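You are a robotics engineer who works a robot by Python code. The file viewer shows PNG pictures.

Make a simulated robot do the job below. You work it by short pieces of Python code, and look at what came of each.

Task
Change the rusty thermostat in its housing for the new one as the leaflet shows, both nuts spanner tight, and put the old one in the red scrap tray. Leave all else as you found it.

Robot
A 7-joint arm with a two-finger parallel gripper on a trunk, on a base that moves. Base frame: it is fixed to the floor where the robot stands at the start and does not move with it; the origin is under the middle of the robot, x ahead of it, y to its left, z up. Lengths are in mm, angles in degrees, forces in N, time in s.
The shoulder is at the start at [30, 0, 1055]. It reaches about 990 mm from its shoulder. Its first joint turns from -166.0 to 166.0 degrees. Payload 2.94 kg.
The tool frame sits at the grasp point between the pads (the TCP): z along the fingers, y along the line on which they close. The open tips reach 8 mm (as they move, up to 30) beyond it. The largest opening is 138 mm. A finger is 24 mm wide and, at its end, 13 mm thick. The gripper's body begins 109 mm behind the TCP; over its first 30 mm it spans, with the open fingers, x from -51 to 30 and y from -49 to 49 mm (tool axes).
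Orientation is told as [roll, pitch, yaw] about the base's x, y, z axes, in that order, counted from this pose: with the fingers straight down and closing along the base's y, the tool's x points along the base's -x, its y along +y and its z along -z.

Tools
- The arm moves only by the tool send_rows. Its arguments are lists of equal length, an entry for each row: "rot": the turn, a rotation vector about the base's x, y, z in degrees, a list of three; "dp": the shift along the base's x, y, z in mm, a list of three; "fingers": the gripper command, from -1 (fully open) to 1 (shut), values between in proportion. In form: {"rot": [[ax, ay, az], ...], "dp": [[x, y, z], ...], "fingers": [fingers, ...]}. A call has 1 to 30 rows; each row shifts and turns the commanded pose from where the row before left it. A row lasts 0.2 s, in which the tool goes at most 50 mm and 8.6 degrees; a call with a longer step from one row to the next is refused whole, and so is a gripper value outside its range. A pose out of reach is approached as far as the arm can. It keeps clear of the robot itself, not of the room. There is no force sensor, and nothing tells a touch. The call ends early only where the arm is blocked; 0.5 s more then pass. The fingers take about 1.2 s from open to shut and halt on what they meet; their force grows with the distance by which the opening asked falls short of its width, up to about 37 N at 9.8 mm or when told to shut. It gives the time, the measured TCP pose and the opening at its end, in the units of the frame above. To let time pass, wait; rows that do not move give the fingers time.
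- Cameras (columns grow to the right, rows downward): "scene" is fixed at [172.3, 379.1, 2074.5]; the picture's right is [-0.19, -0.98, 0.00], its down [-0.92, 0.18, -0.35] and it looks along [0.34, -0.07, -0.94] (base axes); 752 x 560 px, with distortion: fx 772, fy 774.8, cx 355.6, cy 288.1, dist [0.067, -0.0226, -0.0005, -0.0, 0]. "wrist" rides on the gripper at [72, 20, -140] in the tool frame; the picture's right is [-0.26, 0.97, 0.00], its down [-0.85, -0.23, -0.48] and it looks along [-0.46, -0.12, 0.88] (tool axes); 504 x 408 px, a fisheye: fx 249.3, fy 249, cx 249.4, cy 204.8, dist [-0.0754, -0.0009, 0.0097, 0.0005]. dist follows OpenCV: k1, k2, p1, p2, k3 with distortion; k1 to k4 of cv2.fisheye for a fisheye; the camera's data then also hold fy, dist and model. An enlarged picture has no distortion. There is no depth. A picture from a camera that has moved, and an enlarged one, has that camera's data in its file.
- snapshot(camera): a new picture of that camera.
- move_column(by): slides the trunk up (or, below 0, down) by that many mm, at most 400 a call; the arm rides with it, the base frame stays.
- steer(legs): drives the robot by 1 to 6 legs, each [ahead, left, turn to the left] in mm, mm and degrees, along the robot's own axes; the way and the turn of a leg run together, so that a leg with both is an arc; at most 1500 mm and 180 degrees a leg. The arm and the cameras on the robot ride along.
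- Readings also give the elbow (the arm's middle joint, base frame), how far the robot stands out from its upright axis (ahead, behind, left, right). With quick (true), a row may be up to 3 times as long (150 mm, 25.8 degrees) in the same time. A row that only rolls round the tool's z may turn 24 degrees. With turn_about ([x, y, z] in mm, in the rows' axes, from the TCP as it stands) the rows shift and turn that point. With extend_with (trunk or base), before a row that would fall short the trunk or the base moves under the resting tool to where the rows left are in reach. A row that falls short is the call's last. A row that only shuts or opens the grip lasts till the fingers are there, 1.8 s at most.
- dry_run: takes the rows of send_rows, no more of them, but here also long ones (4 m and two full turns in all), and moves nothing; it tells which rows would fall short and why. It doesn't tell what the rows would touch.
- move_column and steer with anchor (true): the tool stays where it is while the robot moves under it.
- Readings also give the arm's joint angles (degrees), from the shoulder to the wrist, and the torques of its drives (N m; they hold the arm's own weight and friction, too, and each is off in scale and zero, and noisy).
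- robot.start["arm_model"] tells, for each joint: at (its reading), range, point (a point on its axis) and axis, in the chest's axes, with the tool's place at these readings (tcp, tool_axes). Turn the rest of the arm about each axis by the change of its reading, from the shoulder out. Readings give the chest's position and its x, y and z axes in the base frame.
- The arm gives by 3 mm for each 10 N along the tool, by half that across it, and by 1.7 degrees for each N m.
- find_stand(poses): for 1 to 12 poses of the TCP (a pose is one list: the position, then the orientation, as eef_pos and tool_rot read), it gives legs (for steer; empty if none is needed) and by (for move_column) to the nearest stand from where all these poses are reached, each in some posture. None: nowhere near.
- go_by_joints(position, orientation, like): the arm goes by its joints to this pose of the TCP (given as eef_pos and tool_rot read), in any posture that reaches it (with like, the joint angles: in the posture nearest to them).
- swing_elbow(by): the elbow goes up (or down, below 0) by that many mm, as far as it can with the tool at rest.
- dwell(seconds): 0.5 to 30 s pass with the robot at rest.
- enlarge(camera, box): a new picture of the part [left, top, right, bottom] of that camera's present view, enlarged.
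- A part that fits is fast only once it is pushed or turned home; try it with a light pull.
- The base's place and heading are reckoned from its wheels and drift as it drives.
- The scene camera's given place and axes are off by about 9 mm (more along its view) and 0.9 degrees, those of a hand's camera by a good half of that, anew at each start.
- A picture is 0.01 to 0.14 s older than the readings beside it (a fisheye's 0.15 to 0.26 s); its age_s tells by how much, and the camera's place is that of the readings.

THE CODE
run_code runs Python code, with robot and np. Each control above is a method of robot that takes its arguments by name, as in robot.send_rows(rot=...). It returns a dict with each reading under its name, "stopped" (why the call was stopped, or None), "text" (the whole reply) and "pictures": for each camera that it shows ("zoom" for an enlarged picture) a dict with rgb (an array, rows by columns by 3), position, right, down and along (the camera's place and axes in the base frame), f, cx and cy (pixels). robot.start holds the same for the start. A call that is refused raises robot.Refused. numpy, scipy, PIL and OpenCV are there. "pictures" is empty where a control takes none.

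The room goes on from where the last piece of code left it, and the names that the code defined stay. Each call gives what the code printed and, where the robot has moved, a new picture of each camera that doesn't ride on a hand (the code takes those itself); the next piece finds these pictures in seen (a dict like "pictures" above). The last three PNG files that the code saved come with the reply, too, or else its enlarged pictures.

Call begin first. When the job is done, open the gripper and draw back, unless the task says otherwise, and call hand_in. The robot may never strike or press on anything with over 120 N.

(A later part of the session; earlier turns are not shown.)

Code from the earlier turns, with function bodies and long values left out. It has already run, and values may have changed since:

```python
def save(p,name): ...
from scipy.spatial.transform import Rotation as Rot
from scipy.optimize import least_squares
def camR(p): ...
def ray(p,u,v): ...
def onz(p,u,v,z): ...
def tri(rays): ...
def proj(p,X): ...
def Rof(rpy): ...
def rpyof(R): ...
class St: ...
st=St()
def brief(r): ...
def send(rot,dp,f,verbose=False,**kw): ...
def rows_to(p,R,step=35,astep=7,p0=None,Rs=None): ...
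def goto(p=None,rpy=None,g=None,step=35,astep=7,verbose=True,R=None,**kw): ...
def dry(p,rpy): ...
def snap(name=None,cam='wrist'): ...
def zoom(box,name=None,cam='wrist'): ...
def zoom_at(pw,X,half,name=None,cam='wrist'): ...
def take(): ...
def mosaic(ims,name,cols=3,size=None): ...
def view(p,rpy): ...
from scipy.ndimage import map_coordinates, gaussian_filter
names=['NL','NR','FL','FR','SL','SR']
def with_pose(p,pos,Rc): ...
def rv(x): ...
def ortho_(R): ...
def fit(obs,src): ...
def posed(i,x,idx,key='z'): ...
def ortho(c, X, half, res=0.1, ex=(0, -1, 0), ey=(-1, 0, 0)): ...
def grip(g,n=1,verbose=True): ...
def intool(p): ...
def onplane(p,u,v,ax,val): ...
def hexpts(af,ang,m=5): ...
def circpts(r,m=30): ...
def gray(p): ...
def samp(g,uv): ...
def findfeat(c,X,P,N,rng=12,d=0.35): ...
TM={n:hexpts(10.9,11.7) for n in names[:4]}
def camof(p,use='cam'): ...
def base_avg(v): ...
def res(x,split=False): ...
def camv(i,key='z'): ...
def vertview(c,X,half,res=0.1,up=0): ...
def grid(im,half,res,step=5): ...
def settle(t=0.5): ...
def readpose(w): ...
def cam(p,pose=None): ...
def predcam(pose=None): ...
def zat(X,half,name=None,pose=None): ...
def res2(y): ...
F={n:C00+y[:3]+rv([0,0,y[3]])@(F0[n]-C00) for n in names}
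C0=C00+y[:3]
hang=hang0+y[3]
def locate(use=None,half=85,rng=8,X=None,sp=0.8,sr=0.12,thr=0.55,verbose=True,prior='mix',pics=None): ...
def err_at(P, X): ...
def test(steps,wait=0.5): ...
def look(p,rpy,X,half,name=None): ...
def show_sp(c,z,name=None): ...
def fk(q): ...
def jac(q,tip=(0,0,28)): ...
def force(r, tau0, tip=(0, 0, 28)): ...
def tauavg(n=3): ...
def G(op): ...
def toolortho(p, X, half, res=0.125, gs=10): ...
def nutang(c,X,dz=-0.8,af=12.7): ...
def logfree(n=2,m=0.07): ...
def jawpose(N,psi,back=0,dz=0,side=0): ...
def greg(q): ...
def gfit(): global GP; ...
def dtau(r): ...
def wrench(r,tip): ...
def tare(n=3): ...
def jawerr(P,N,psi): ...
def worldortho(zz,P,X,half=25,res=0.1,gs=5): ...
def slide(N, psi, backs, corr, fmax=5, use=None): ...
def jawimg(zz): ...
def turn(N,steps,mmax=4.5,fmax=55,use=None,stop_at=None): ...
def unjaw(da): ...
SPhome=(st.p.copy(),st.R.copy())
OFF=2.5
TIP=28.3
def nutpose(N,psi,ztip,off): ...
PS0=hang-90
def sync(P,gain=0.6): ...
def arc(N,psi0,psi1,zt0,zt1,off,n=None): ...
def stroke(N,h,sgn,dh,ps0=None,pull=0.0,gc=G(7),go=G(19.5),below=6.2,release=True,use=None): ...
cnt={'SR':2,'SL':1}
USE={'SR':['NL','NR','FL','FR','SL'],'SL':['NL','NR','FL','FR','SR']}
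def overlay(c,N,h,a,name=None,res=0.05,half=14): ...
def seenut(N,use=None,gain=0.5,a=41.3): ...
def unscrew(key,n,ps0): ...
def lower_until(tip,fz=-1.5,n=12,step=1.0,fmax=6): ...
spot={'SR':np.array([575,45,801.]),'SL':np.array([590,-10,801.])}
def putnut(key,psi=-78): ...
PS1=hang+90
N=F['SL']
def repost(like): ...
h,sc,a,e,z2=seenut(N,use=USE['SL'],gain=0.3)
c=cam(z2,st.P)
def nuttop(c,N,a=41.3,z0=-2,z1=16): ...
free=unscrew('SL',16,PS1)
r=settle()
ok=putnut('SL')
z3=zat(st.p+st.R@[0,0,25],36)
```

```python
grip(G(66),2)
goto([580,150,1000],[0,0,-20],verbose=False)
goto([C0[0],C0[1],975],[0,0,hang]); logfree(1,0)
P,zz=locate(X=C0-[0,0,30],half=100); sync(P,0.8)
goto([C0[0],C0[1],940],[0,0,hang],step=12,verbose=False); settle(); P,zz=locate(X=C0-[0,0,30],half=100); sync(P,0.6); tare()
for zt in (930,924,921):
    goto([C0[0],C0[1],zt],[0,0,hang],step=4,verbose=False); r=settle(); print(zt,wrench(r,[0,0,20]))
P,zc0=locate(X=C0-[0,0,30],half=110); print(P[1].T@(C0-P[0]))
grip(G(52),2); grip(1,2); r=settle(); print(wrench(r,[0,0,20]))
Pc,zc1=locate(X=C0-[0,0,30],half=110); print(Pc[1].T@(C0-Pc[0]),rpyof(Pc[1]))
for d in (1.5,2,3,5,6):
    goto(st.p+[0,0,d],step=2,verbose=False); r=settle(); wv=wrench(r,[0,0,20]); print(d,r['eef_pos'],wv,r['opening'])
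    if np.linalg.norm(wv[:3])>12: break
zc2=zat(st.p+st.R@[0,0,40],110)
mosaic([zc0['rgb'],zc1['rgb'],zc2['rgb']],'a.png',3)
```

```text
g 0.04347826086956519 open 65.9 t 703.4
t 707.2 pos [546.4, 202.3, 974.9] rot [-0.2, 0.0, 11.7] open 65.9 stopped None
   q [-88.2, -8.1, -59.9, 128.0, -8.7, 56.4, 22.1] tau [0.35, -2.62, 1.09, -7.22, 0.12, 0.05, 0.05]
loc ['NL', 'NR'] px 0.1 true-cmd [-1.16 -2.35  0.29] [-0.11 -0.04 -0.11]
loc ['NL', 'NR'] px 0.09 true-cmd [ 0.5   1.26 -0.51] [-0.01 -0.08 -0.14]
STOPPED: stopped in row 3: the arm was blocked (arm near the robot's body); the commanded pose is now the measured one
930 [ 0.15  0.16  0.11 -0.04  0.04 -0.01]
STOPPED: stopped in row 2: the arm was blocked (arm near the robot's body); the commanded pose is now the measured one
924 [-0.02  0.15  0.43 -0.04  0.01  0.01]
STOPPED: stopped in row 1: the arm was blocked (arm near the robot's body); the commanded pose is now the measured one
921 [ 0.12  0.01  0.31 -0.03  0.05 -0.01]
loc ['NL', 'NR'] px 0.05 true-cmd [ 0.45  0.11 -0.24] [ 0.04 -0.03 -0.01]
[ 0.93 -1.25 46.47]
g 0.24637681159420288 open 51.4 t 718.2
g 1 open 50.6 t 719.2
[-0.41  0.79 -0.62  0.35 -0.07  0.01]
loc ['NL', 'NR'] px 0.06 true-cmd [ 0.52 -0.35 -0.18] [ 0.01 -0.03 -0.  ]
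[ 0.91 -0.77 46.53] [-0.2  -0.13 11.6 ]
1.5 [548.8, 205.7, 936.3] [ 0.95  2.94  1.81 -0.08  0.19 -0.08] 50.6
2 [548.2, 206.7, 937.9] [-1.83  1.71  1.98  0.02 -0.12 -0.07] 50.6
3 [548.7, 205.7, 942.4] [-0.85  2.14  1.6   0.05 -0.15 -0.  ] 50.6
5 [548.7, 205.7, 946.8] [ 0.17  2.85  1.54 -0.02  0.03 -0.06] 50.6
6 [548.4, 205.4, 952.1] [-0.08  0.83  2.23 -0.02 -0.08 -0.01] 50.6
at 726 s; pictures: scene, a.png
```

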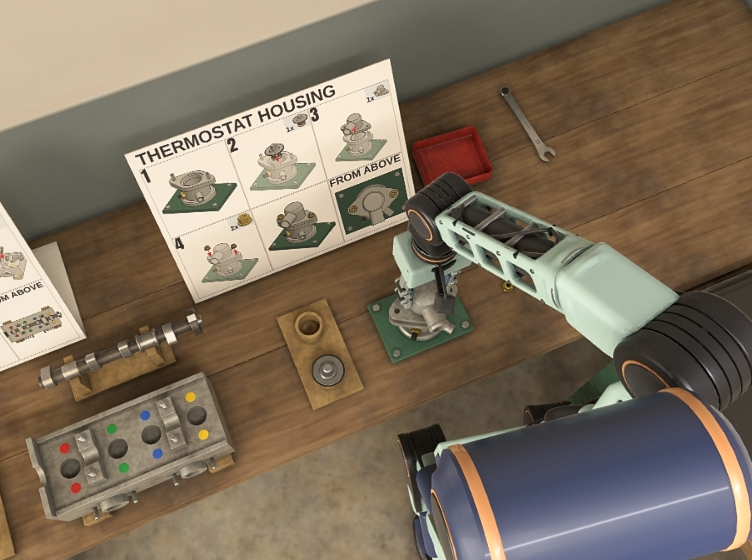

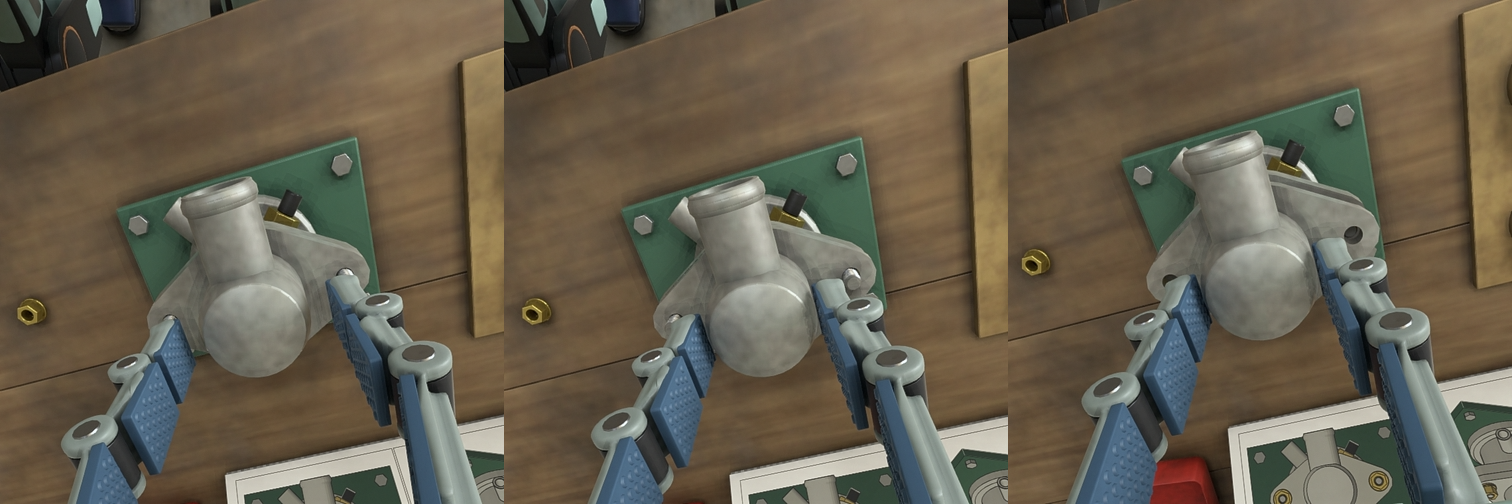

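```python
print(st.last['elbow'],st.last['joint angles'],st.p,Pc[0])
for d in (4,4,3,2,2,1,1,1,1):
    r=goto(st.p-[0,0,d],step=2,verbose=False); stp=r['stopped']; r=settle(); wv=wrench(r,[0,0,20]); print(d,r['eef_pos'],wv,r['opening'])
    if wv[2]<-1.5 or stp or np.linalg.norm(wv[:3])>8: break
P,zc3=locate(X=C0-[0,0,30],half=110); print(P[0])
mosaic([zc1['rgb'],zc3['rgb']],'a.png',2)
```

```text
[280.1, 73.2, 1416.0] [-73.0, -1.7, -47.8, 129.5, -1.9, 51.6, 15.2] [548.7 205.8 953.4] [549.22 205.45 935.72]
4 [549.9, 204.9, 948.6] [ 0.5   2.67  0.86  0.02  0.01 -0.08] 50.6
4 [548.4, 204.8, 945.9] [ 0.99  3.89  0.24  0.03  0.2  -0.04] 50.6
3 [549.3, 205.0, 942.0] [ 0.68  3.21  1.22 -0.01  0.02 -0.06] 50.6
2 [548.4, 205.5, 938.6] [-1.06  3.06  0.71  0.12  0.02 -0.04] 50.6
2 [548.2, 206.3, 936.7] [ 0.1   3.29  1.01 -0.01  0.07 -0.05] 50.6
1 [548.0, 206.4, 936.3] [-1.06  3.63  0.95  0.06  0.09 -0.05] 50.6
1 [547.9, 205.5, 935.4] [-1.43  3.74  0.63  0.01 -0.09 -0.06] 50.6
1 [547.7, 205.4, 935.3] [-2.34  1.57  0.33  0.1  -0.1  -0.06] 50.6
1 [547.7, 205.3, 935.2] [-2.1   4.15 -2.56 -0.04 -0.04 -0.06] 50.6
loc ['NL', 'NR'] px 0.09 true-cmd [ 0.55 -0.34  1.04] [ 0.   -0.11  0.03]
[549.25 205.46 935.44]
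at 736 s; pictures: scene, a.png
```

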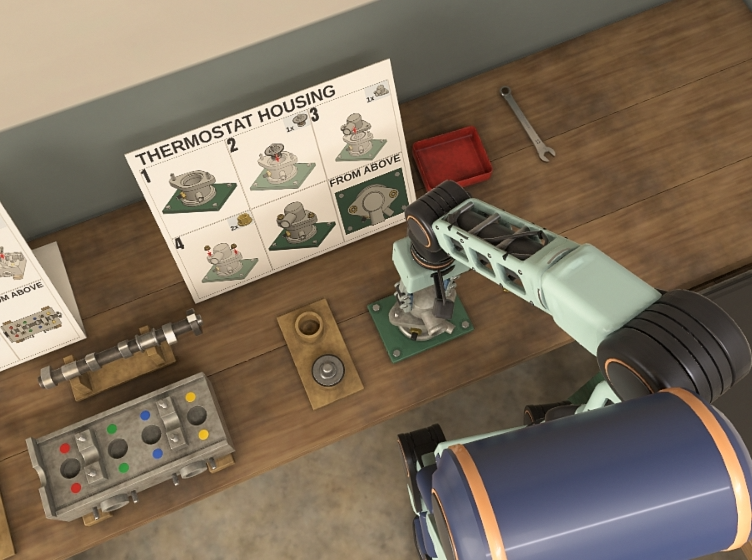

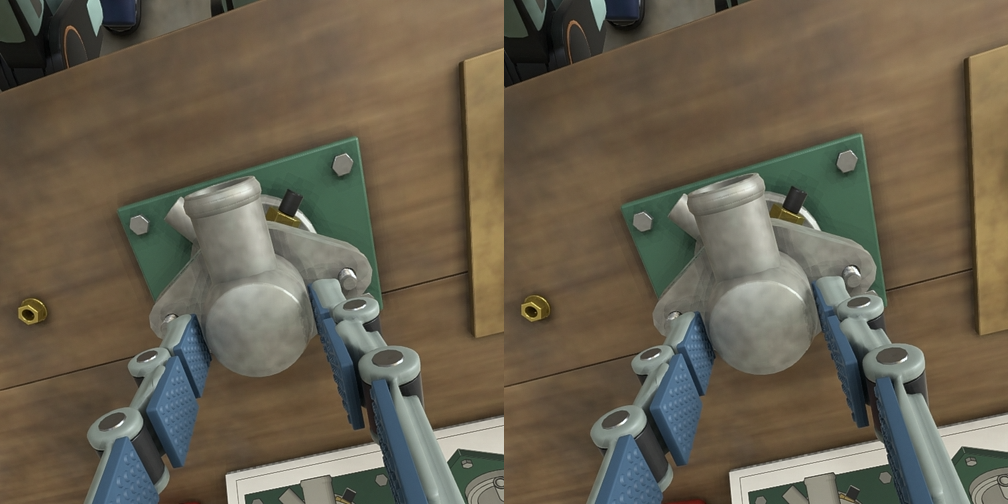

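```python
goto(st.p+[0,0,1],verbose=False)
grip(G(66),2); goto(st.p+[0,0,30],step=10,verbose=False)
goto([610,60,1020],[0,0,0])
r=robot.move_column(by=100); st.last=r; brief(r)
r=robot.steer(legs=[[0,0,20]]); st.last=r; print(r['text'])
def resync():
    settle(1.0); zz=zoom([200,150,300,250]); st.p,st.R=readpose(zz)
resync(); print(st.p,rpyof(st.R))
```

```text
g 0.04347826086956519 open 65.7 t 737.2
t 740.2 pos [607.4, 60.8, 1019.1] rot [0.1, -0.2, 0.1] open 65.7 stopped None
   q [-58.7, -3.8, -58.5, 118.0, -3.4, 63.8, 2.0] tau [-0.33, -3.14, 0.92, -8.01, 0.12, -0.01, 0.08]
t 742.0 pos [608.8, 61.2, 1117.8] rot [0.1, -0.2, 0.1] open 65.7 stopped None
   q [-61.8, -4.0, -61.4, 117.8, -3.8, 64.0, 2.4] tau [-0.07, -3.38, 1.14, -8.29, 0.01, 0.12, 0.09]
t: 743.6
eef_pos: [587.3, 195.9, 1118.9]
tool_rot: [0.1, -0.2, 20.8]
opening: 65.7
joint angles: [-61.8, -4.2, -61.3, 117.8, -4.0, 64.1, 2.5]
joint torques: [0.19, -3.57, 0.38, -7.78, 0.19, 0.02, 0.0]
elbow: [283.1, 66.4, 1512.4]
trunk travel left (down, up): [-372.0, 82.0]
robot x, y, heading: [226.1, 68.6, 20.8]
stands out: [433.0, 283.0, 283.0, 283.0]
chest position: [224.2, 69.9, 1152.6]
chest axes: [[0.934, 0.3572, 0.0], [-0.3572, 0.934, 0.0], [0.0, 0.0, 1.0]]
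[ 587.02  195.57 1118.89] [ 0.14 -0.16 20.75]
at 745 s; pictures: scene, 1327_zoom.png
```

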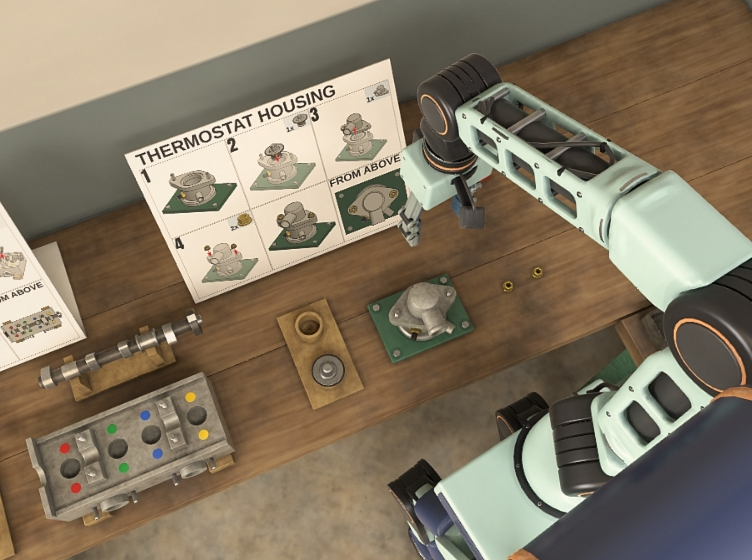

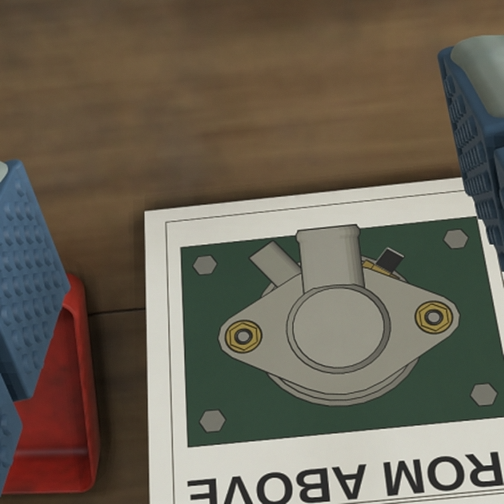

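```python
_send=send
def send(rot,dp,f,verbose=False,**kw):
    r=_send(rot,dp,f,verbose,**kw)
    if r['stopped']: brief(r); raise Exception('stopped: '+str(r['stopped']))
    return r
def reloc(poses,use=None):
    global F,C0,hang,PS0,PS1
    use=use or names; L=[]
    for p,rpy in poses:
        goto(p,rpy,verbose=False); logfree(1,st.m)
        zz=zat(C0-[0,0,35],90); pose=readpose(zz); c=cam(zz,pose); o={}
        for n in use:
            uv,sc=findfeat(c,F[n],*TM[n],rng=16,d=0.3)
            if sc>0.6: o[n]=uv
        d=np.array([o[n]-proj(c,F[n])[0] for n in o]); med=np.median(d,0)
        o={n:uv for (n,uv),dd in zip(o.items(),d) if np.linalg.norm(dd-med)<4}
        print(list(o),med,st.last['joint angles'])
        L.append((zz,pose,o,st.p.copy(),st.R.copy()))
    def rs(y):
        out=[]; Rh=rv([0,0,y[3]])
        for k,(zz,pose,o,_,_) in enumerate(L):
            e=y[4+6*k:10+6*k]; c=cam(zz,(pose[0]+e[:3],rv(e[3:])@pose[1]))
            for n,uv in o.items(): out+=list((proj(c,C0+y[:3]+Rh@(F[n]-C0))[0]-uv)/0.2)
            out+=list(e[:3]/0.5)+list(e[3:]/0.1)
        return np.array(out)
    s=least_squares(rs,np.zeros(4+6*len(L)),loss='soft_l1',f_scale=2); y=s.x; print('shift',y[:4],'rms',s.fun.std())
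    Cold=C0.copy(); mv=lambda X: Cold+y[:3]+rv([0,0,y[3]])@(np.array(X,float)-Cold)
    F={n:mv(F[n]) for n in names}; C0=Cold+y[:3]; hang=hang+y[3]; PS0=hang-90; PS1=hang+90
    TM.update({n:hexpts(10.9,hang) for n in names[:4]})
    D=np.array([np.r_[L[k][1][0]+y[4+6*k:7+6*k]-L[k][3],Rot.from_matrix(rv(y[7+6*k:10+6*k])@L[k][1][1]@L[k][4].T).as_rotvec(degrees=True)] for k in range(len(L))]); print(D)
    st.p=st.p+D[:,:3].mean(0); st.R=rv(D[:,3:].mean(0))@st.R
    return mv,y[3]
grip(-1,2)
mv,dy=reloc([([590,200,1010],[0,0,12]),([580,185,980],[0,0,-50]),([560,160,975],[0,0,-95]),([575,230,985],[0,0,60]),([590,210,990],[0,0,12])])
spot={k:mv(v) for k,v in spot.items()}; SPhome=(mv(SPhome[0]),rv([0,0,dy])@SPhome[1])
print(C0,hang); gfit()
def dryR(p,R):
    rot,dp=rows_to(p,R,30,8)
    r=robot.dry_run(rot=[list(map(float,x)) for x in rot],dp=[list(map(float,x)) for x in dp],fingers=[st.g]*len(rot)); print(r['text'])
dryR([C0[0],C0[1],900],Rof([0,0,hang])); dryR(SPhome[0],SPhome[1]); dryR([490,380,860],Rof([0,0,hang]))
save(seen['scene'],'a.png')
```

```text
g -1 open 138.4 t 745.7
['NL', 'NR', 'FL', 'FR'] [ 2.49 -1.5 ] [-52.0, 14.2, -59.0, 126.6, 16.7, 47.3, -8.8]
['NL', 'FL', 'FR'] [-1.19 -2.57] [-58.8, 24.0, -71.0, 130.9, 32.8, 45.8, 36.5]
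['NL', 'FL', 'FR'] [-2.5  -1.53] [-65.8, 30.7, -83.5, 136.0, 42.4, 48.7, 68.1]
['NL', 'NR', 'FL', 'FR'] [3.15 1.54] [-45.2, 14.4, -45.5, 128.6, 15.4, 42.2, -49.8]
['NL', 'NR', 'FL', 'FR'] [ 1.1  -2.17] [-50.4, 18.0, -56.7, 127.5, 21.9, 44.4, -11.8]
shift [-0.93  1.24  0.01  0.24] rms 0.3295956258337438
[[ 0.61 -1.3   1.02 -0.07  0.1   0.06]
 [ 0.65 -0.89  0.69  0.22  0.03 -0.24]
 [-0.19  0.23  1.81 -0.07 -0.04  0.12]
 [ 0.85 -1.69  0.38  0.1   0.05 -0.11]
 [ 0.4  -2.16 -0.92  0.22 -0.06 -0.14]]
[547.7  205.62 889.21] 11.99146134900719
rms [0.14 0.26 0.1  0.15 0.03 0.03 0.03] scale [-0.   -0.02 -0.01  0.04 -0.   -0.01  0.  ] off [-0.05 -0.22  0.16  0.19  0.09 -0.01  0.02]
every row is in reach
every row is in reach
every row is in reach
at 761 s; pictures: scene, a.png
```

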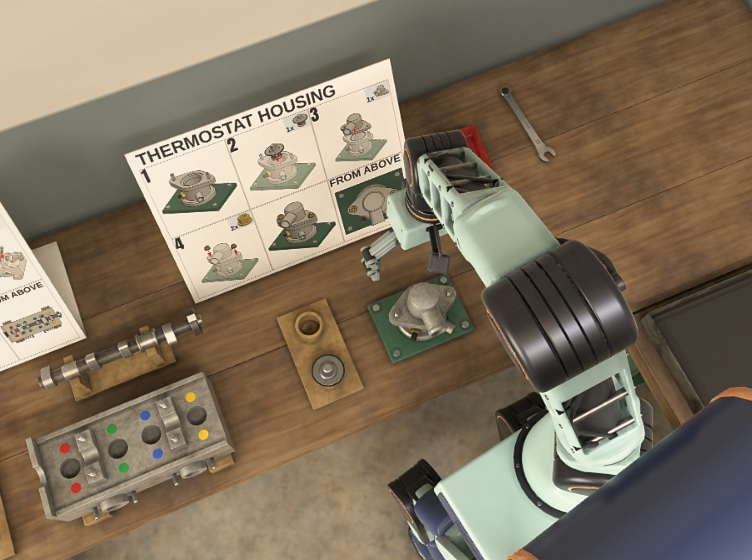

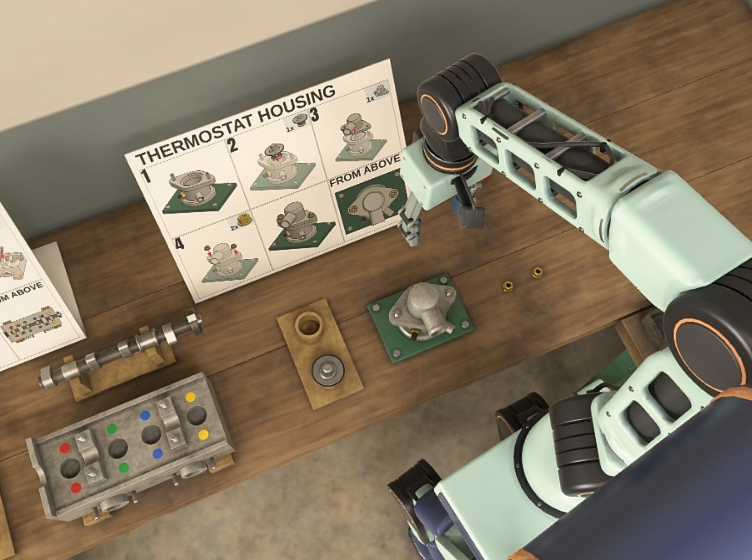

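```python
BOLTS=names[:4]
r=robot.swing_elbow(by=100); st.last=r; brief(r); print(r['elbow'])
grip(G(66),2)
goto([C0[0],C0[1],975],[0,0,hang]); logfree(1,0)
P,zz=locate(X=C0-[0,0,30],half=100,use=BOLTS); sync(P,0.6)
goto([C0[0],C0[1],940],[0,0,hang],step=12,verbose=False); settle(); P,zz=locate(X=C0-[0,0,30],half=100,use=BOLTS); sync(P,0.5); tare()
for zt in (930,924,921):
    goto([C0[0],C0[1],zt],[0,0,hang],step=4,verbose=False); r=settle(); print(zt,wrench(r,[0,0,20]))
P,zc0=locate(X=C0-[0,0,30],half=110,use=BOLTS); print(P[1].T@(C0-P[0])); brief(r)
grip(G(52),2); grip(1,2); r=settle(); print(wrench(r,[0,0,20]))
Pc,zc1=locate(X=C0-[0,0,30],half=110,use=BOLTS); print(Pc[1].T@(C0-Pc[0]),rpyof(Pc[1]))
mosaic([zc0['rgb'],zc1['rgb']],'a.png',2)
```

```text
t 761.2 pos [590.0, 207.9, 990.4] rot [0.2, 0.0, 11.8] open 138.4 stopped None
   q [-43.6, 15.4, -48.4, 127.5, 17.1, 43.3, -7.2] tau [-0.54, -8.36, -1.71, -6.25, 0.05, 0.01, 0.02]
[328.5, 175.8, 1492.9]
g 0.04347826086956519 open 65.7 t 762.4
t 763.3 pos [546.9, 206.3, 972.9] rot [0.1, -0.3, 12.0] open 65.7 stopped None
   q [-48.3, 10.9, -49.0, 135.7, 13.6, 37.6, -1.9] tau [0.3, -6.79, -0.84, -5.76, 0.17, 0.1, 0.01]
loc ['NL', 'NR'] px 0.11 true-cmd [-0.57  0.88 -1.48] [ 0.14 -0.05 -0.09]
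loc ['NL', 'NR'] px 0.09 true-cmd [ 1.12 -1.13 -1.5 ] [-0.15 -0.05 -0.04]
930 [-0.44  0.15  0.75 -0.05 -0.1   0.01]
924 [-0.15  0.35  0.45 -0.08 -0.03  0.  ]
921 [-0.42  0.42  0.89 -0.12 -0.14  0.01]
loc ['NL', 'NR'] px 0.09 true-cmd [ 0.21 -1.07  0.74] [-0.15 -0.02 -0.06]
[-0.02  1.18 32.53]
t 771.1 pos [546.6, 204.5, 920.6] rot [-0.3, 0.1, 11.9] open 65.7 stopped None
   q [-39.4, 19.9, -40.6, 137.4, 25.8, 29.9, -13.2] tau [-0.15, -9.7, -1.43, -4.55, 0.07, 0.0, 0.03]
g 0.24637681159420288 open 51.8 t 771.9
g 1 open 50.5 t 773.1
[-1.14 -2.49 -0.01  0.04 -0.03  0.  ]
loc ['NL', 'NR'] px 0.08 true-cmd [ 0.03 -0.74  0.83] [-0.09 -0.05 -0.05]
[-0.11  0.79 32.62] [-0.1  -0.03 11.94]
at 774 s; pictures: scene, a.png
```

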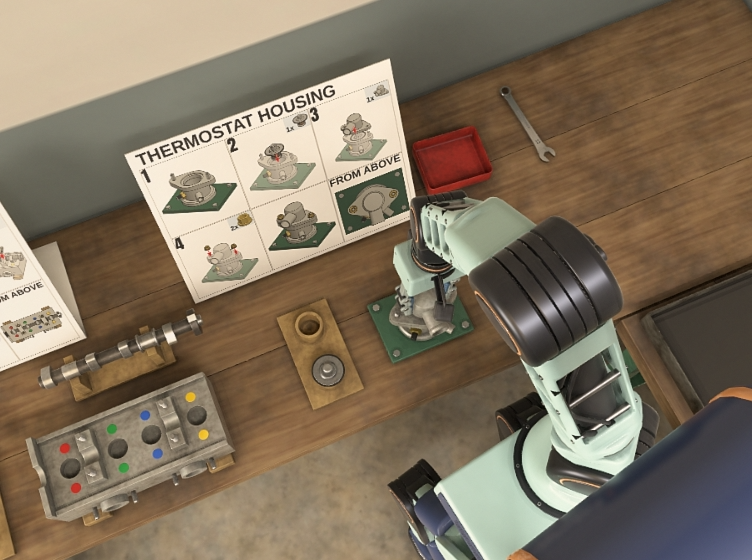

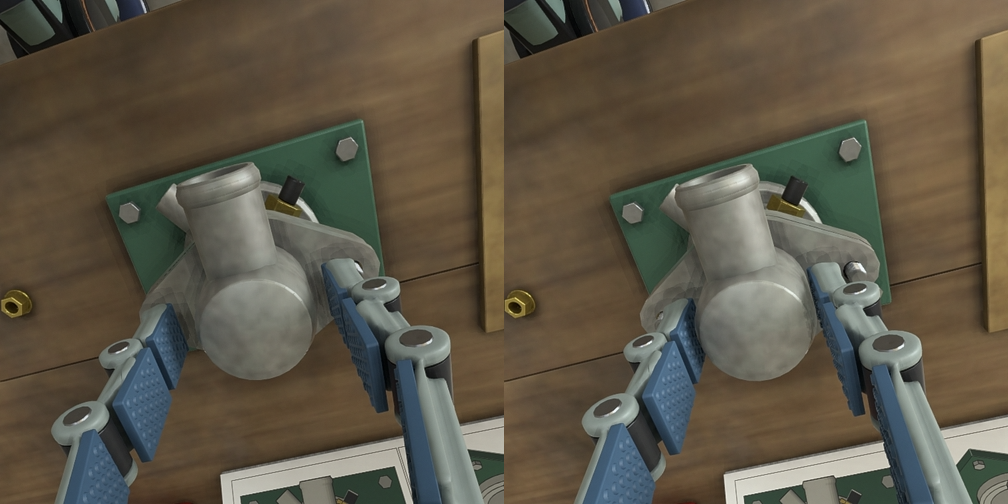

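```python
goto(st.p+[0,0.7,0],verbose=False)
for d in (2,3,5,6,6,8):
    goto(st.p+[0,0,d],step=2.5,verbose=False); r=settle(); wv=wrench(r,[0,0,20]); print(d,r['eef_pos'],wv,r['opening'])
    if np.linalg.norm(wv[:3])>12: raise Exception('load')
goto(st.p+[0,0,35],step=10,verbose=False); r=settle(); print(wrench(r,[0,0,20]))
zc2=zat(st.p+st.R@[0,0,40],110)
zcL=zat(st.p+st.R@[0,46,43.6],30); zcR=zat(st.p+st.R@[0,-46,43.6],30)
mosaic([zc2['rgb'],zcL['rgb'],zcR['rgb']],'a.png',3)
```

```text
2 [548.2, 204.7, 923.1] [ 1.06 -1.68  1.71  0.09 -0.08  0.09] 50.5
3 [547.1, 206.3, 926.2] [ 2.21 -1.28  1.23 -0.11  0.06  0.09] 50.5
5 [547.2, 205.3, 930.6] [ 0.04 -0.66  1.2  -0.07 -0.09 -0.01] 50.5
6 [547.9, 205.5, 937.6] [ 0.09 -0.26  1.14  0.05  0.03 -0.01] 50.5
6 [547.6, 205.7, 944.0] [ 0.06  0.1   0.86 -0.01 -0.01 -0.01] 50.5
8 [547.1, 205.8, 951.8] [-0.    0.15  1.31 -0.   -0.02  0.03] 50.5
[ 0.04 -0.04  0.71  0.02 -0.04  0.01]
at 784 s; pictures: scene, a.png
```

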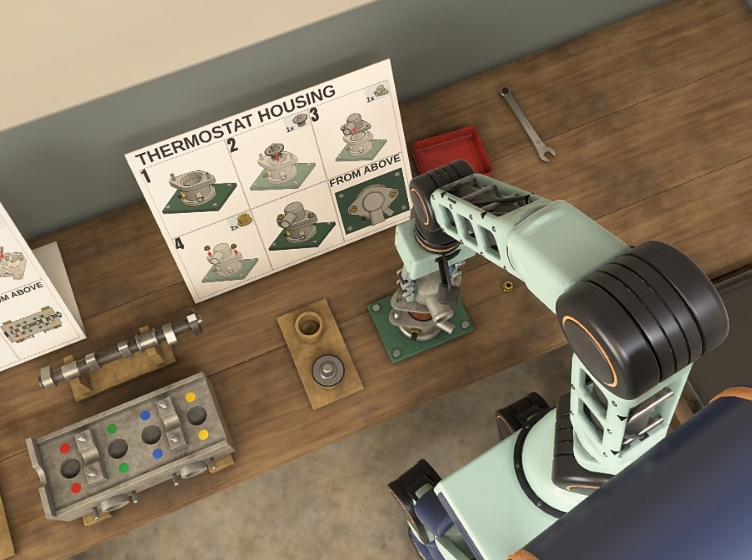

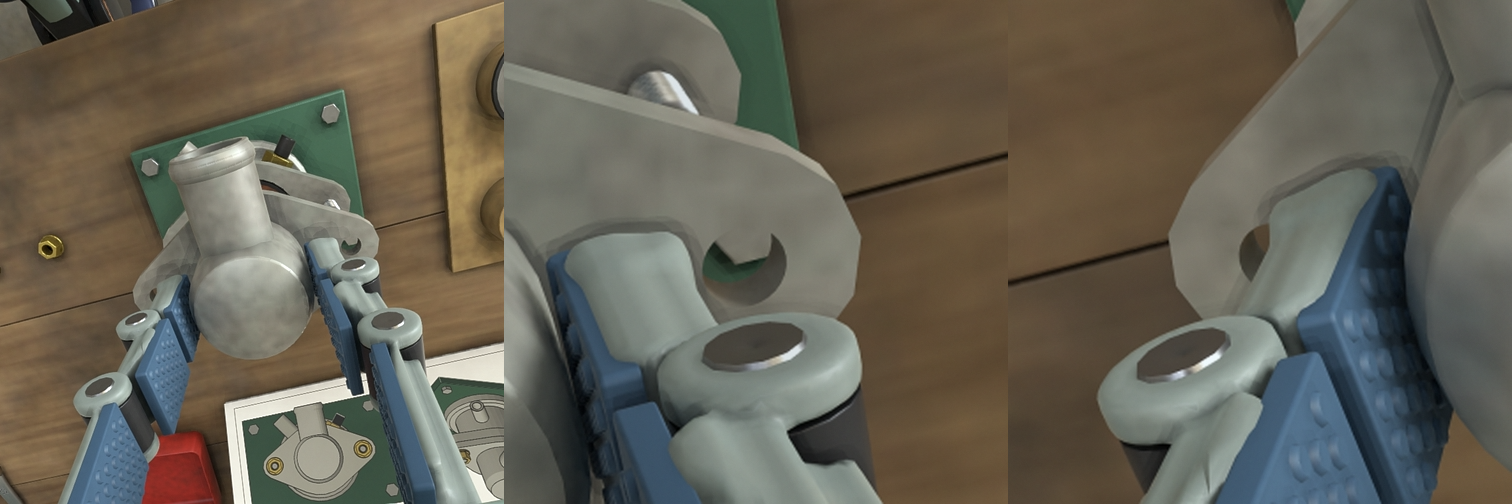

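```python
mosaic([toolortho(zcL,[0,46,43.6],18,0.06,2),toolortho(zcR,[0,-46,43.6],18,0.06,2)],'b.png',2)
st.m=0.11
CS=np.array([700,15,0.])
goto([CS[0]-60,CS[1]+60,990],verbose=False); goto([CS[0],CS[1],900],verbose=False); goto([CS[0],CS[1],866],step=10,verbose=False); tare()
goto([CS[0],CS[1],858],step=4,verbose=False); print(wrench(settle(),[0,0,50]))
ok=lower_until([0,0,50],fz=-1.5,n=10)
zc4=zat(st.p+st.R@[0,0,40],110); save(zc4,'a.png'); print(ok)
```

```text
[-0.29 -0.08  0.53  0.02 -0.02 -0.03]
  z cmd 857.0 read 857.9 [-0.15  0.07  0.38]
  z cmd 856.0 read 857.2 [ 0.15 -0.05 -0.28]
  z cmd 855.0 read 855.7 [-0.09  0.12  0.43]
  z cmd 854.0 read 855.2 [-0.05  0.06  0.21]
  z cmd 853.0 read 854.9 [ 0.01 -0.08  0.15]
  z cmd 852.0 read 853.3 [-0.31  0.19  0.44]
  z cmd 851.0 read 852.2 [-0.11  0.08  0.35]
  z cmd 850.0 read 850.5 [-0.52 -0.11 -2.29]
True
at 798 s; pictures: scene, b.png, a.png
```

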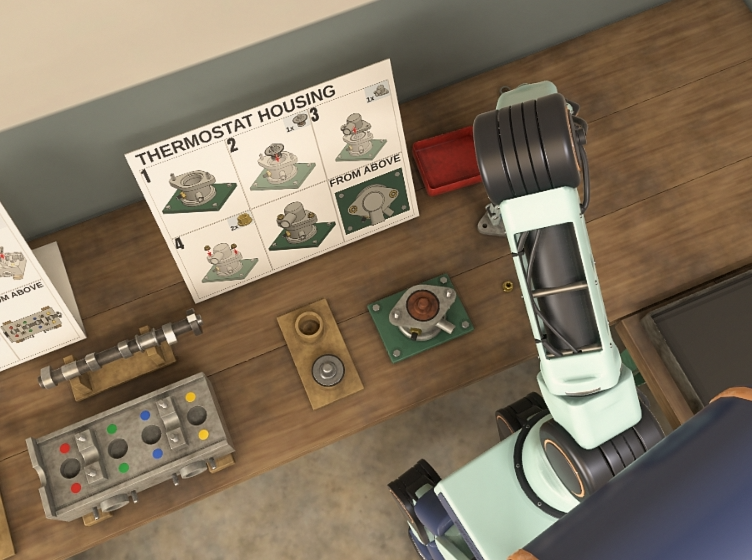

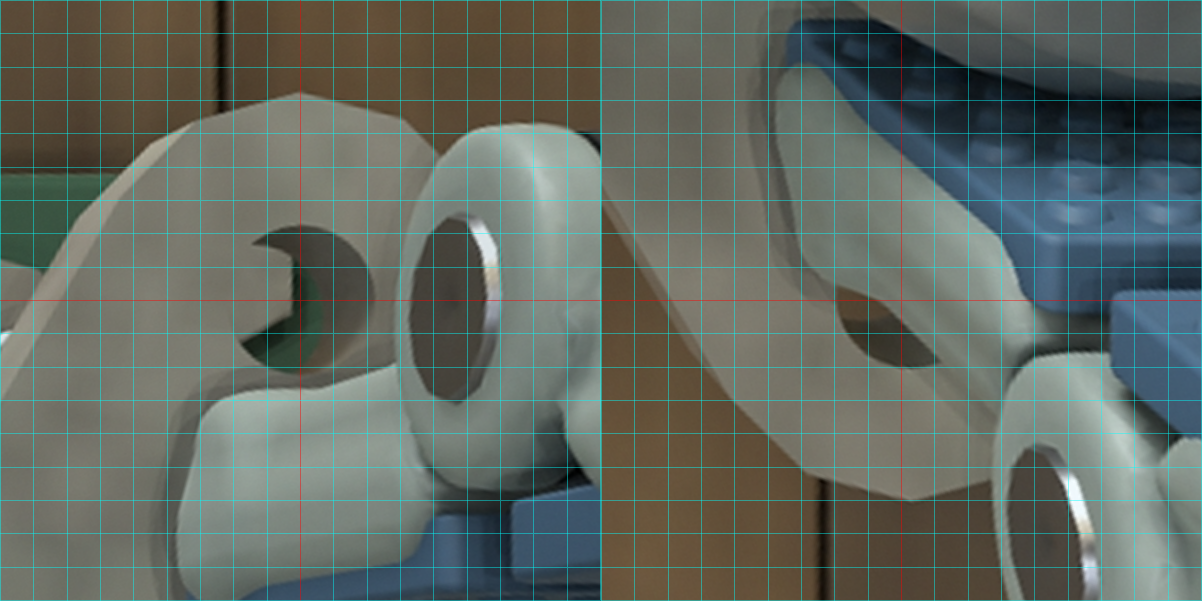

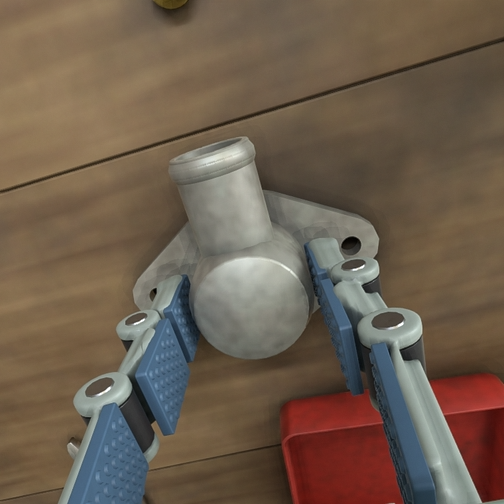

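```python
goto(st.p+[0,0,0.7],verbose=False); COVhome=(st.p.copy(),st.R.copy()); print(readpose(zc4)[0])
grip(G(66),2); st.m=0
goto(st.p+[0,0,45],step=10,verbose=False); goto(st.p+[0,0,90],verbose=False); logfree(1,0)
grip(G(90),2)
def lookH(p,rpy,X,half):
    goto(p,rpy,verbose=False); logfree(1,0)
    P,zz=locate(X=C0-[0,0,40],half=105,use=BOLTS); sync(P,0.4)
    c=cam(zat(X,half,pose=P),P); c['pose']=P; return c
TH=C0-[0,0,15]
tv=[lookH([600,215,970],[0,0,hang],TH,62),lookH([548,205,965],[0,0,-78],TH,62),lookH([590,215,950],[0,-25,hang],TH,62)]
mosaic([c['rgb'] for c in tv],'a.png',3); brief(st.last)
```

```text
[700.74  13.73 850.94]
g 0.04347826086956519 open 66.2 t 799.4
g -0.30434782608695654 open 90.0 t 803.1
loc ['NL', 'NR'] px 0.11 true-cmd [-0.06  0.47  0.23] [-0.12 -0.02 -0.04]
loc ['NL', 'FL', 'FR'] px 0.11 true-cmd [ 0.06 -1.5   0.31] [0.03 0.04 0.03]
loc ['FL'] px 0.15 true-cmd [-1.26  2.38  2.22] [ 0.89  1.81 -6.42]
t 812.4 pos [586.3, 214.7, 952.4] rot [2.1, -21.5, -1.6] open 90.0 stopped None
   q [-59.6, 12.1, -54.5, 146.6, 10.5, 6.5, 19.4] tau [0.1, -6.47, -1.07, -5.03, 0.09, -0.58, 0.05]
at 812 s; pictures: scene, a.png
```

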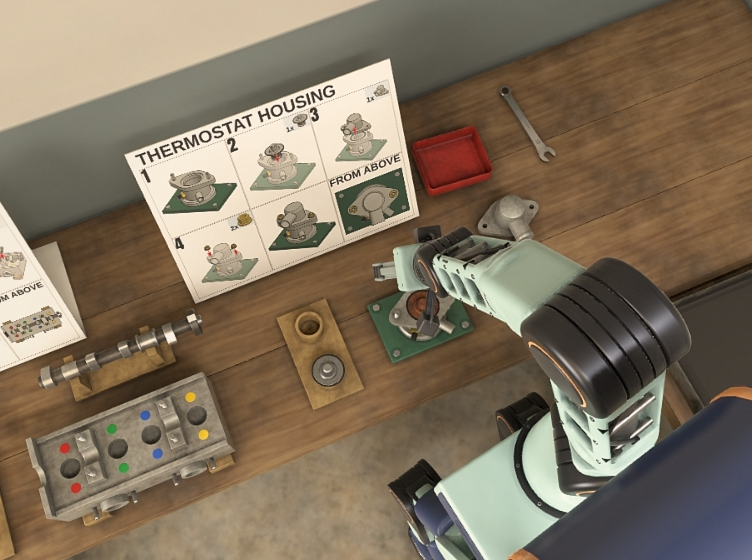

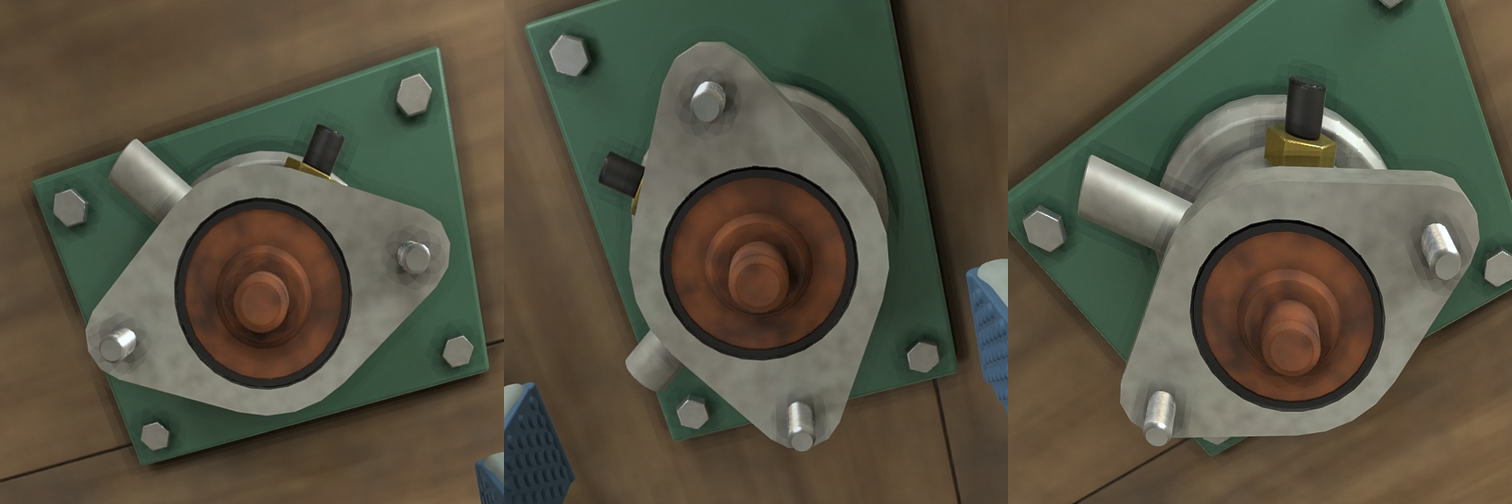

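```python
resync(); print(st.p,rpyof(st.R))
r=goto([600,215,970],[0,0,hang]); print(r['text']); print([k for k in r])
resync(); print(st.p,rpyof(st.R))
r=goto([600,215,970],[0,0,hang]); settle()
P,zz=locate(X=C0-[0,0,40],half=105,use=BOLTS); sync(P,0.5)
def send(rot,dp,f,verbose=False,**kw):
    r=_send(rot,dp,f,verbose,**kw)
    if r['stopped']: brief(r); raise Exception('stopped: '+str(r['stopped']))
    da=np.linalg.norm(Rot.from_matrix(Rof(r['tool_rot'])@st.R.T).as_rotvec(degrees=True)); dd=np.linalg.norm(np.array(r['eef_pos'])-st.p)
    if 'short' in r['text'] or da>4 or dd>10: print(r['text']); raise Exception('fell short %.1f %.1f'%(da,dd))
    return r
ims=[]
for c in tv[:2]: ims.append(grid(ortho(c,C0-[0,0,18],35,0.1),35,0.1,5))
mosaic(ims,'a.png',2)
print('knob',tri([ray(tv[0],262,304),ray(tv[1],757-504,284)]))
```

```text
[586.37 214.8  953.28] [  2.08 -21.5   -1.64]
t 814.7 pos [600.2, 214.4, 969.4] rot [0.4, 0.2, 11.9] open 90.0 stopped None
   q [-33.7, 17.9, -37.8, 126.3, 17.3, 40.7, -7.0] tau [-0.04, -10.26, -1.21, -5.82, 0.19, -0.02, 0.01]
t: 814.7
eef_pos: [600.2, 214.4, 969.4]
tool_rot: [0.4, 0.2, 11.9]
opening: 90.0
joint angles: [-33.7, 17.9, -37.8, 126.3, 17.3, 40.7, -7.0]
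joint torques: [-0.04, -10.26, -1.21, -5.82, 0.19, -0.02, 0.01]
elbow: [353.8, 181.5, 1484.0]
joints allow a turn about the tool's z of: [220.0, -180.0]
trunk travel left (down, up): [-372.0, 82.0]
robot x, y, heading: [226.1, 68.6, 20.8]
stands out: [454.0, 283.0, 283.0, 283.0]
chest position: [226.5, 69.9, 1152.5]
chest axes: [[0.9339, 0.3575, 0.0003], [-0.3575, 0.9339, -0.0002], [-0.0003, 0.0001, 1.0]]
['stopped', 'text', 't', 'eef_pos', 'tool_rot', 'opening', 'joint angles', 'joint torques', 'elbow', "joints allow a turn about the tool's z of", 'trunk travel left (down, up)', 'robot x, y, heading', 'stands out', 'chest position', 'chest axes', 'pictures']
[599.74 214.95 969.46] [ 0.41 -0.02 11.82]
t 816.1 pos [601.4, 214.5, 970.0] rot [-0.1, 0.2, 12.4] open 90.0 stopped None
   q [-34.1, 18.0, -37.8, 126.2, 16.8, 40.8, -6.7] tau [-0.34, -9.98, -1.6, -6.37, 0.0, 0.1, 0.07]
loc ['NL', 'NR'] px 0.19 true-cmd [-0.33 -0.86  0.44] [-0.09  0.12  0.3 ]
knob (array([547.62, 206.33, 886.6 ]), [np.float64(0.052446056523686384), np.float64(0.05244605652365964)])
at 817 s; pictures: scene, a.png
```

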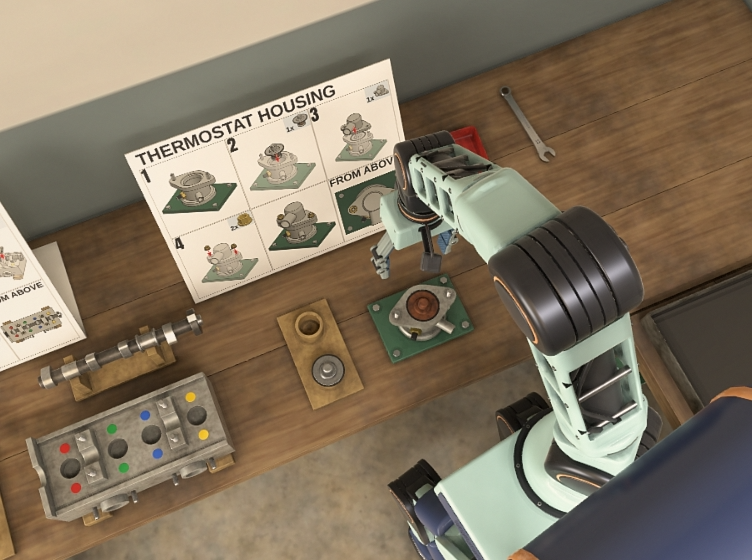

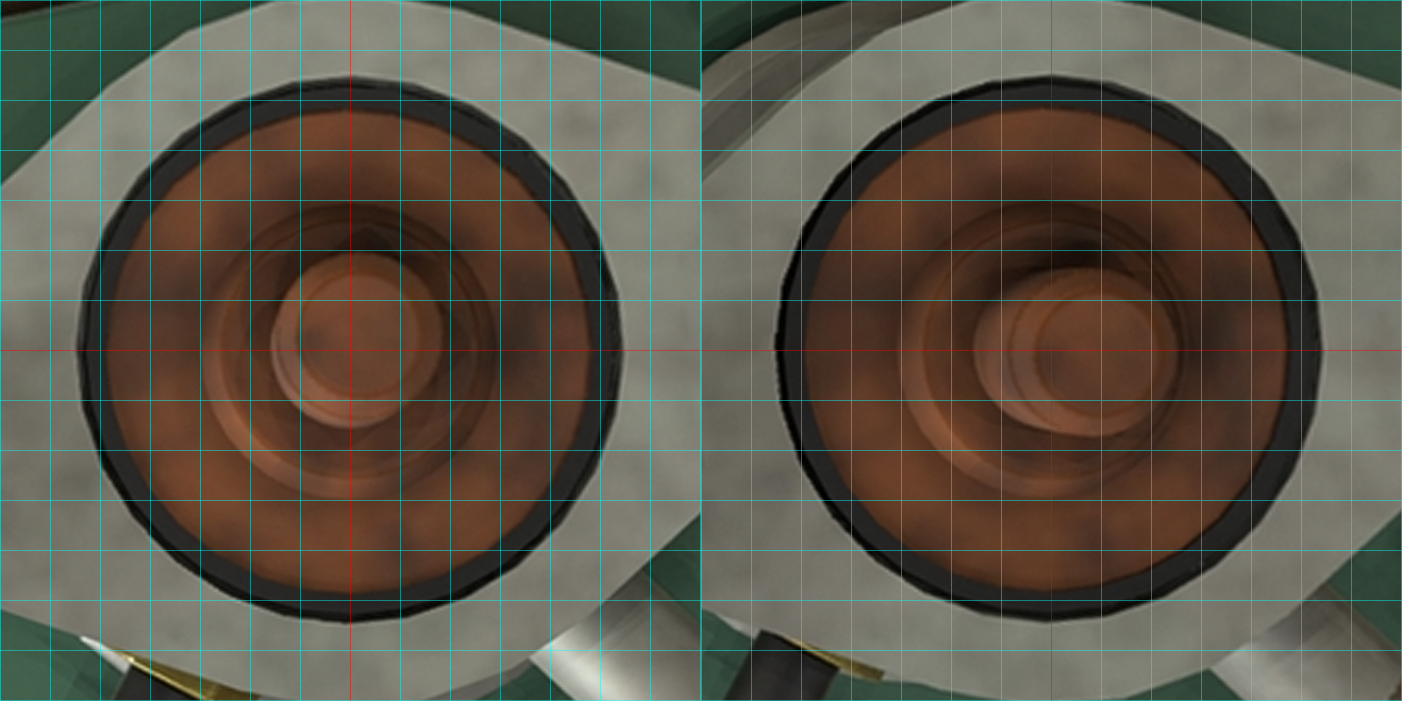

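```python
grip(G(30),2)
ZK=876.5+28.6
goto([C0[0],C0[1],930],[0,0,hang],step=15,verbose=False); settle(); P,zz=locate(X=C0-[0,0,30],half=100,use=BOLTS); sync(P,0.6); tare()
for zt in (918,910,ZK):
    goto([C0[0],C0[1],zt],[0,0,hang],step=4,verbose=False); r=settle(); print(zt,wrench(r,[0,0,28]))
P,z1=locate(X=C0-[0,0,30],half=100,use=BOLTS); print(P[1].T@(C0-P[0])); brief(r)
grip(G(18),2); grip(1,2); r=settle(); print(wrench(r,[0,0,28]))
Pt,z2=locate(X=C0-[0,0,30],half=100,use=BOLTS); print(Pt[1].T@(C0-Pt[0]),rpyof(Pt[1]))
zt_old0=zat(C0-[0,0,18],55)
for d in (2,3,5,8,10,12):
    goto(st.p+[0,0,d],step=3,verbose=False); r=settle(); wv=wrench(r,[0,0,28]); print(d,r['eef_pos'],wv,r['opening'])
    if np.linalg.norm(wv[:3])>12: raise Exception('load')
zt_old=zat(st.p+st.R@[0,0,36],60)
mosaic([z1['rgb'],zt_old0['rgb'],zt_old['rgb']],'a.png',3)
```

```text
g 0.5652173913043479 open 29.6 t 817.8
loc ['NL', 'NR', 'FL'] px 0.17 true-cmd [ 2.27 -1.05 -1.58] [-0.12  0.04  0.34]
918 [-0.21 -0.16  0.93  0.01 -0.04 -0.03]
910 [-0.28  0.11  0.66 -0.09 -0.04 -0.01]
905.1 [ 0.1   0.44  0.64 -0.07  0.02  0.01]
loc ['NL', 'NR', 'FL'] px 0.17 true-cmd [-1.98 -0.79  0.79] [-0.1   0.15 -0.1 ]
[-2.14  0.38 16.68]
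t 825.3 pos [544.7, 205.5, 906.3] rot [-0.1, 0.3, 11.9] open 29.6 stopped None
   q [-32.2, 21.1, -32.7, 137.9, 25.6, 26.6, -12.8] tau [-0.24, -10.21, -1.16, -4.41, 0.09, 0.05, 0.01]
g 0.7391304347826086 open 17.9 t 826.1
g 1 open 16.1 t 827.1
[-0.08 -0.07  0.22 -0.   -0.01 -0.01]
loc ['NL', 'NR', 'FL'] px 0.15 true-cmd [-1.95 -0.74  0.8 ] [-0.09  0.14 -0.09]
[-2.1   0.34 16.69] [-0.06  0.16 11.9 ]
2 [547.0, 204.6, 907.0] [ 0.21 -0.01 -0.36  0.09  0.07  0.03] 16.1
3 [546.2, 205.6, 909.3] [ 0.07  0.    0.01  0.01  0.01 -0.  ] 16.1
5 [547.5, 206.7, 915.0] [ 0.17 -0.1   0.42  0.05  0.04 -0.01] 16.1
8 [546.0, 206.1, 923.3] [ 0.04 -0.21 -0.35  0.06 -0.01 -0.01] 16.1
10 [547.6, 207.5, 934.0] [ 0.19 -0.02 -0.25  0.01  0.05 -0.  ] 16.1
12 [546.0, 206.4, 947.6] [ 0.19 -0.2  -0.14  0.09  0.02 -0.02] 16.1
at 836 s; pictures: scene, a.png
```

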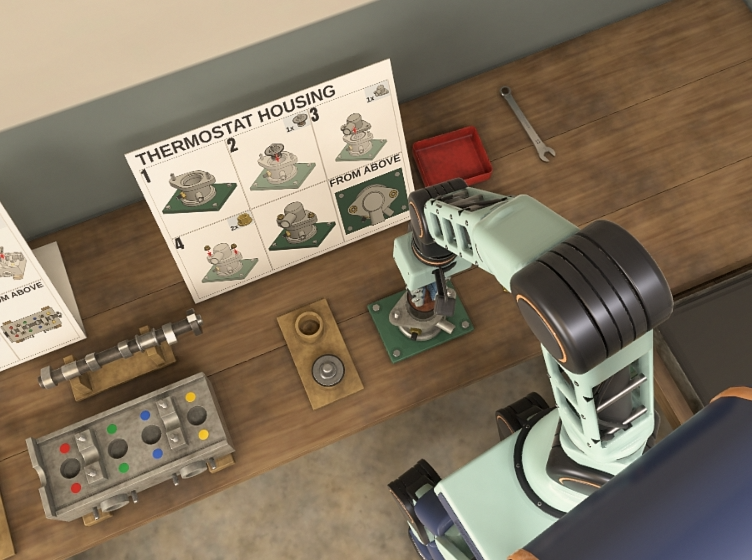

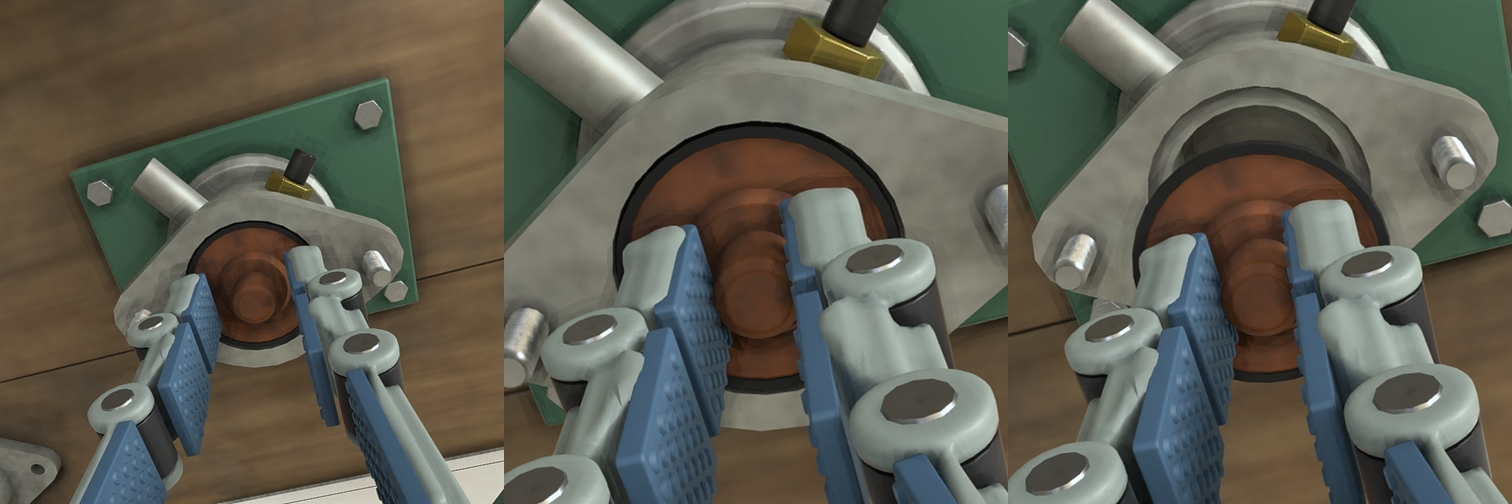

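```python
st.m=0.04
goto(st.p+[0,0,45],step=12,verbose=False)
goto([700,80,1000],[0,0,hang],verbose=False)
ta=look([800,30,990],[0,0,hang],[832,76,815],100)
tb=look([800,20,990],[0,0,-50],[832,76,815],100)
S3=seen['scene']
mosaic([grid(ortho(c,[832,76,830],100,0.3),100,0.3,20) for c in (ta,tb)],'a.png',2)
mosaic([ta['rgb'],tb['rgb']],'b.png',2)
```

```text
[800.  30. 990.] [0, 0, np.float64(11.99146134900719)] read-cmd [-1.01  0.58  3.78] [0.1, 40.5, -38.7, 88.1, 27.6, 61.0, -36.4]
[800.  20. 990.] [0, 0, -50] read-cmd [-1.67  0.5   1.45] [-5.8, 45.8, -51.2, 87.8, 38.0, 65.0, 17.3]
at 843 s; pictures: scene, a.png, b.png
```

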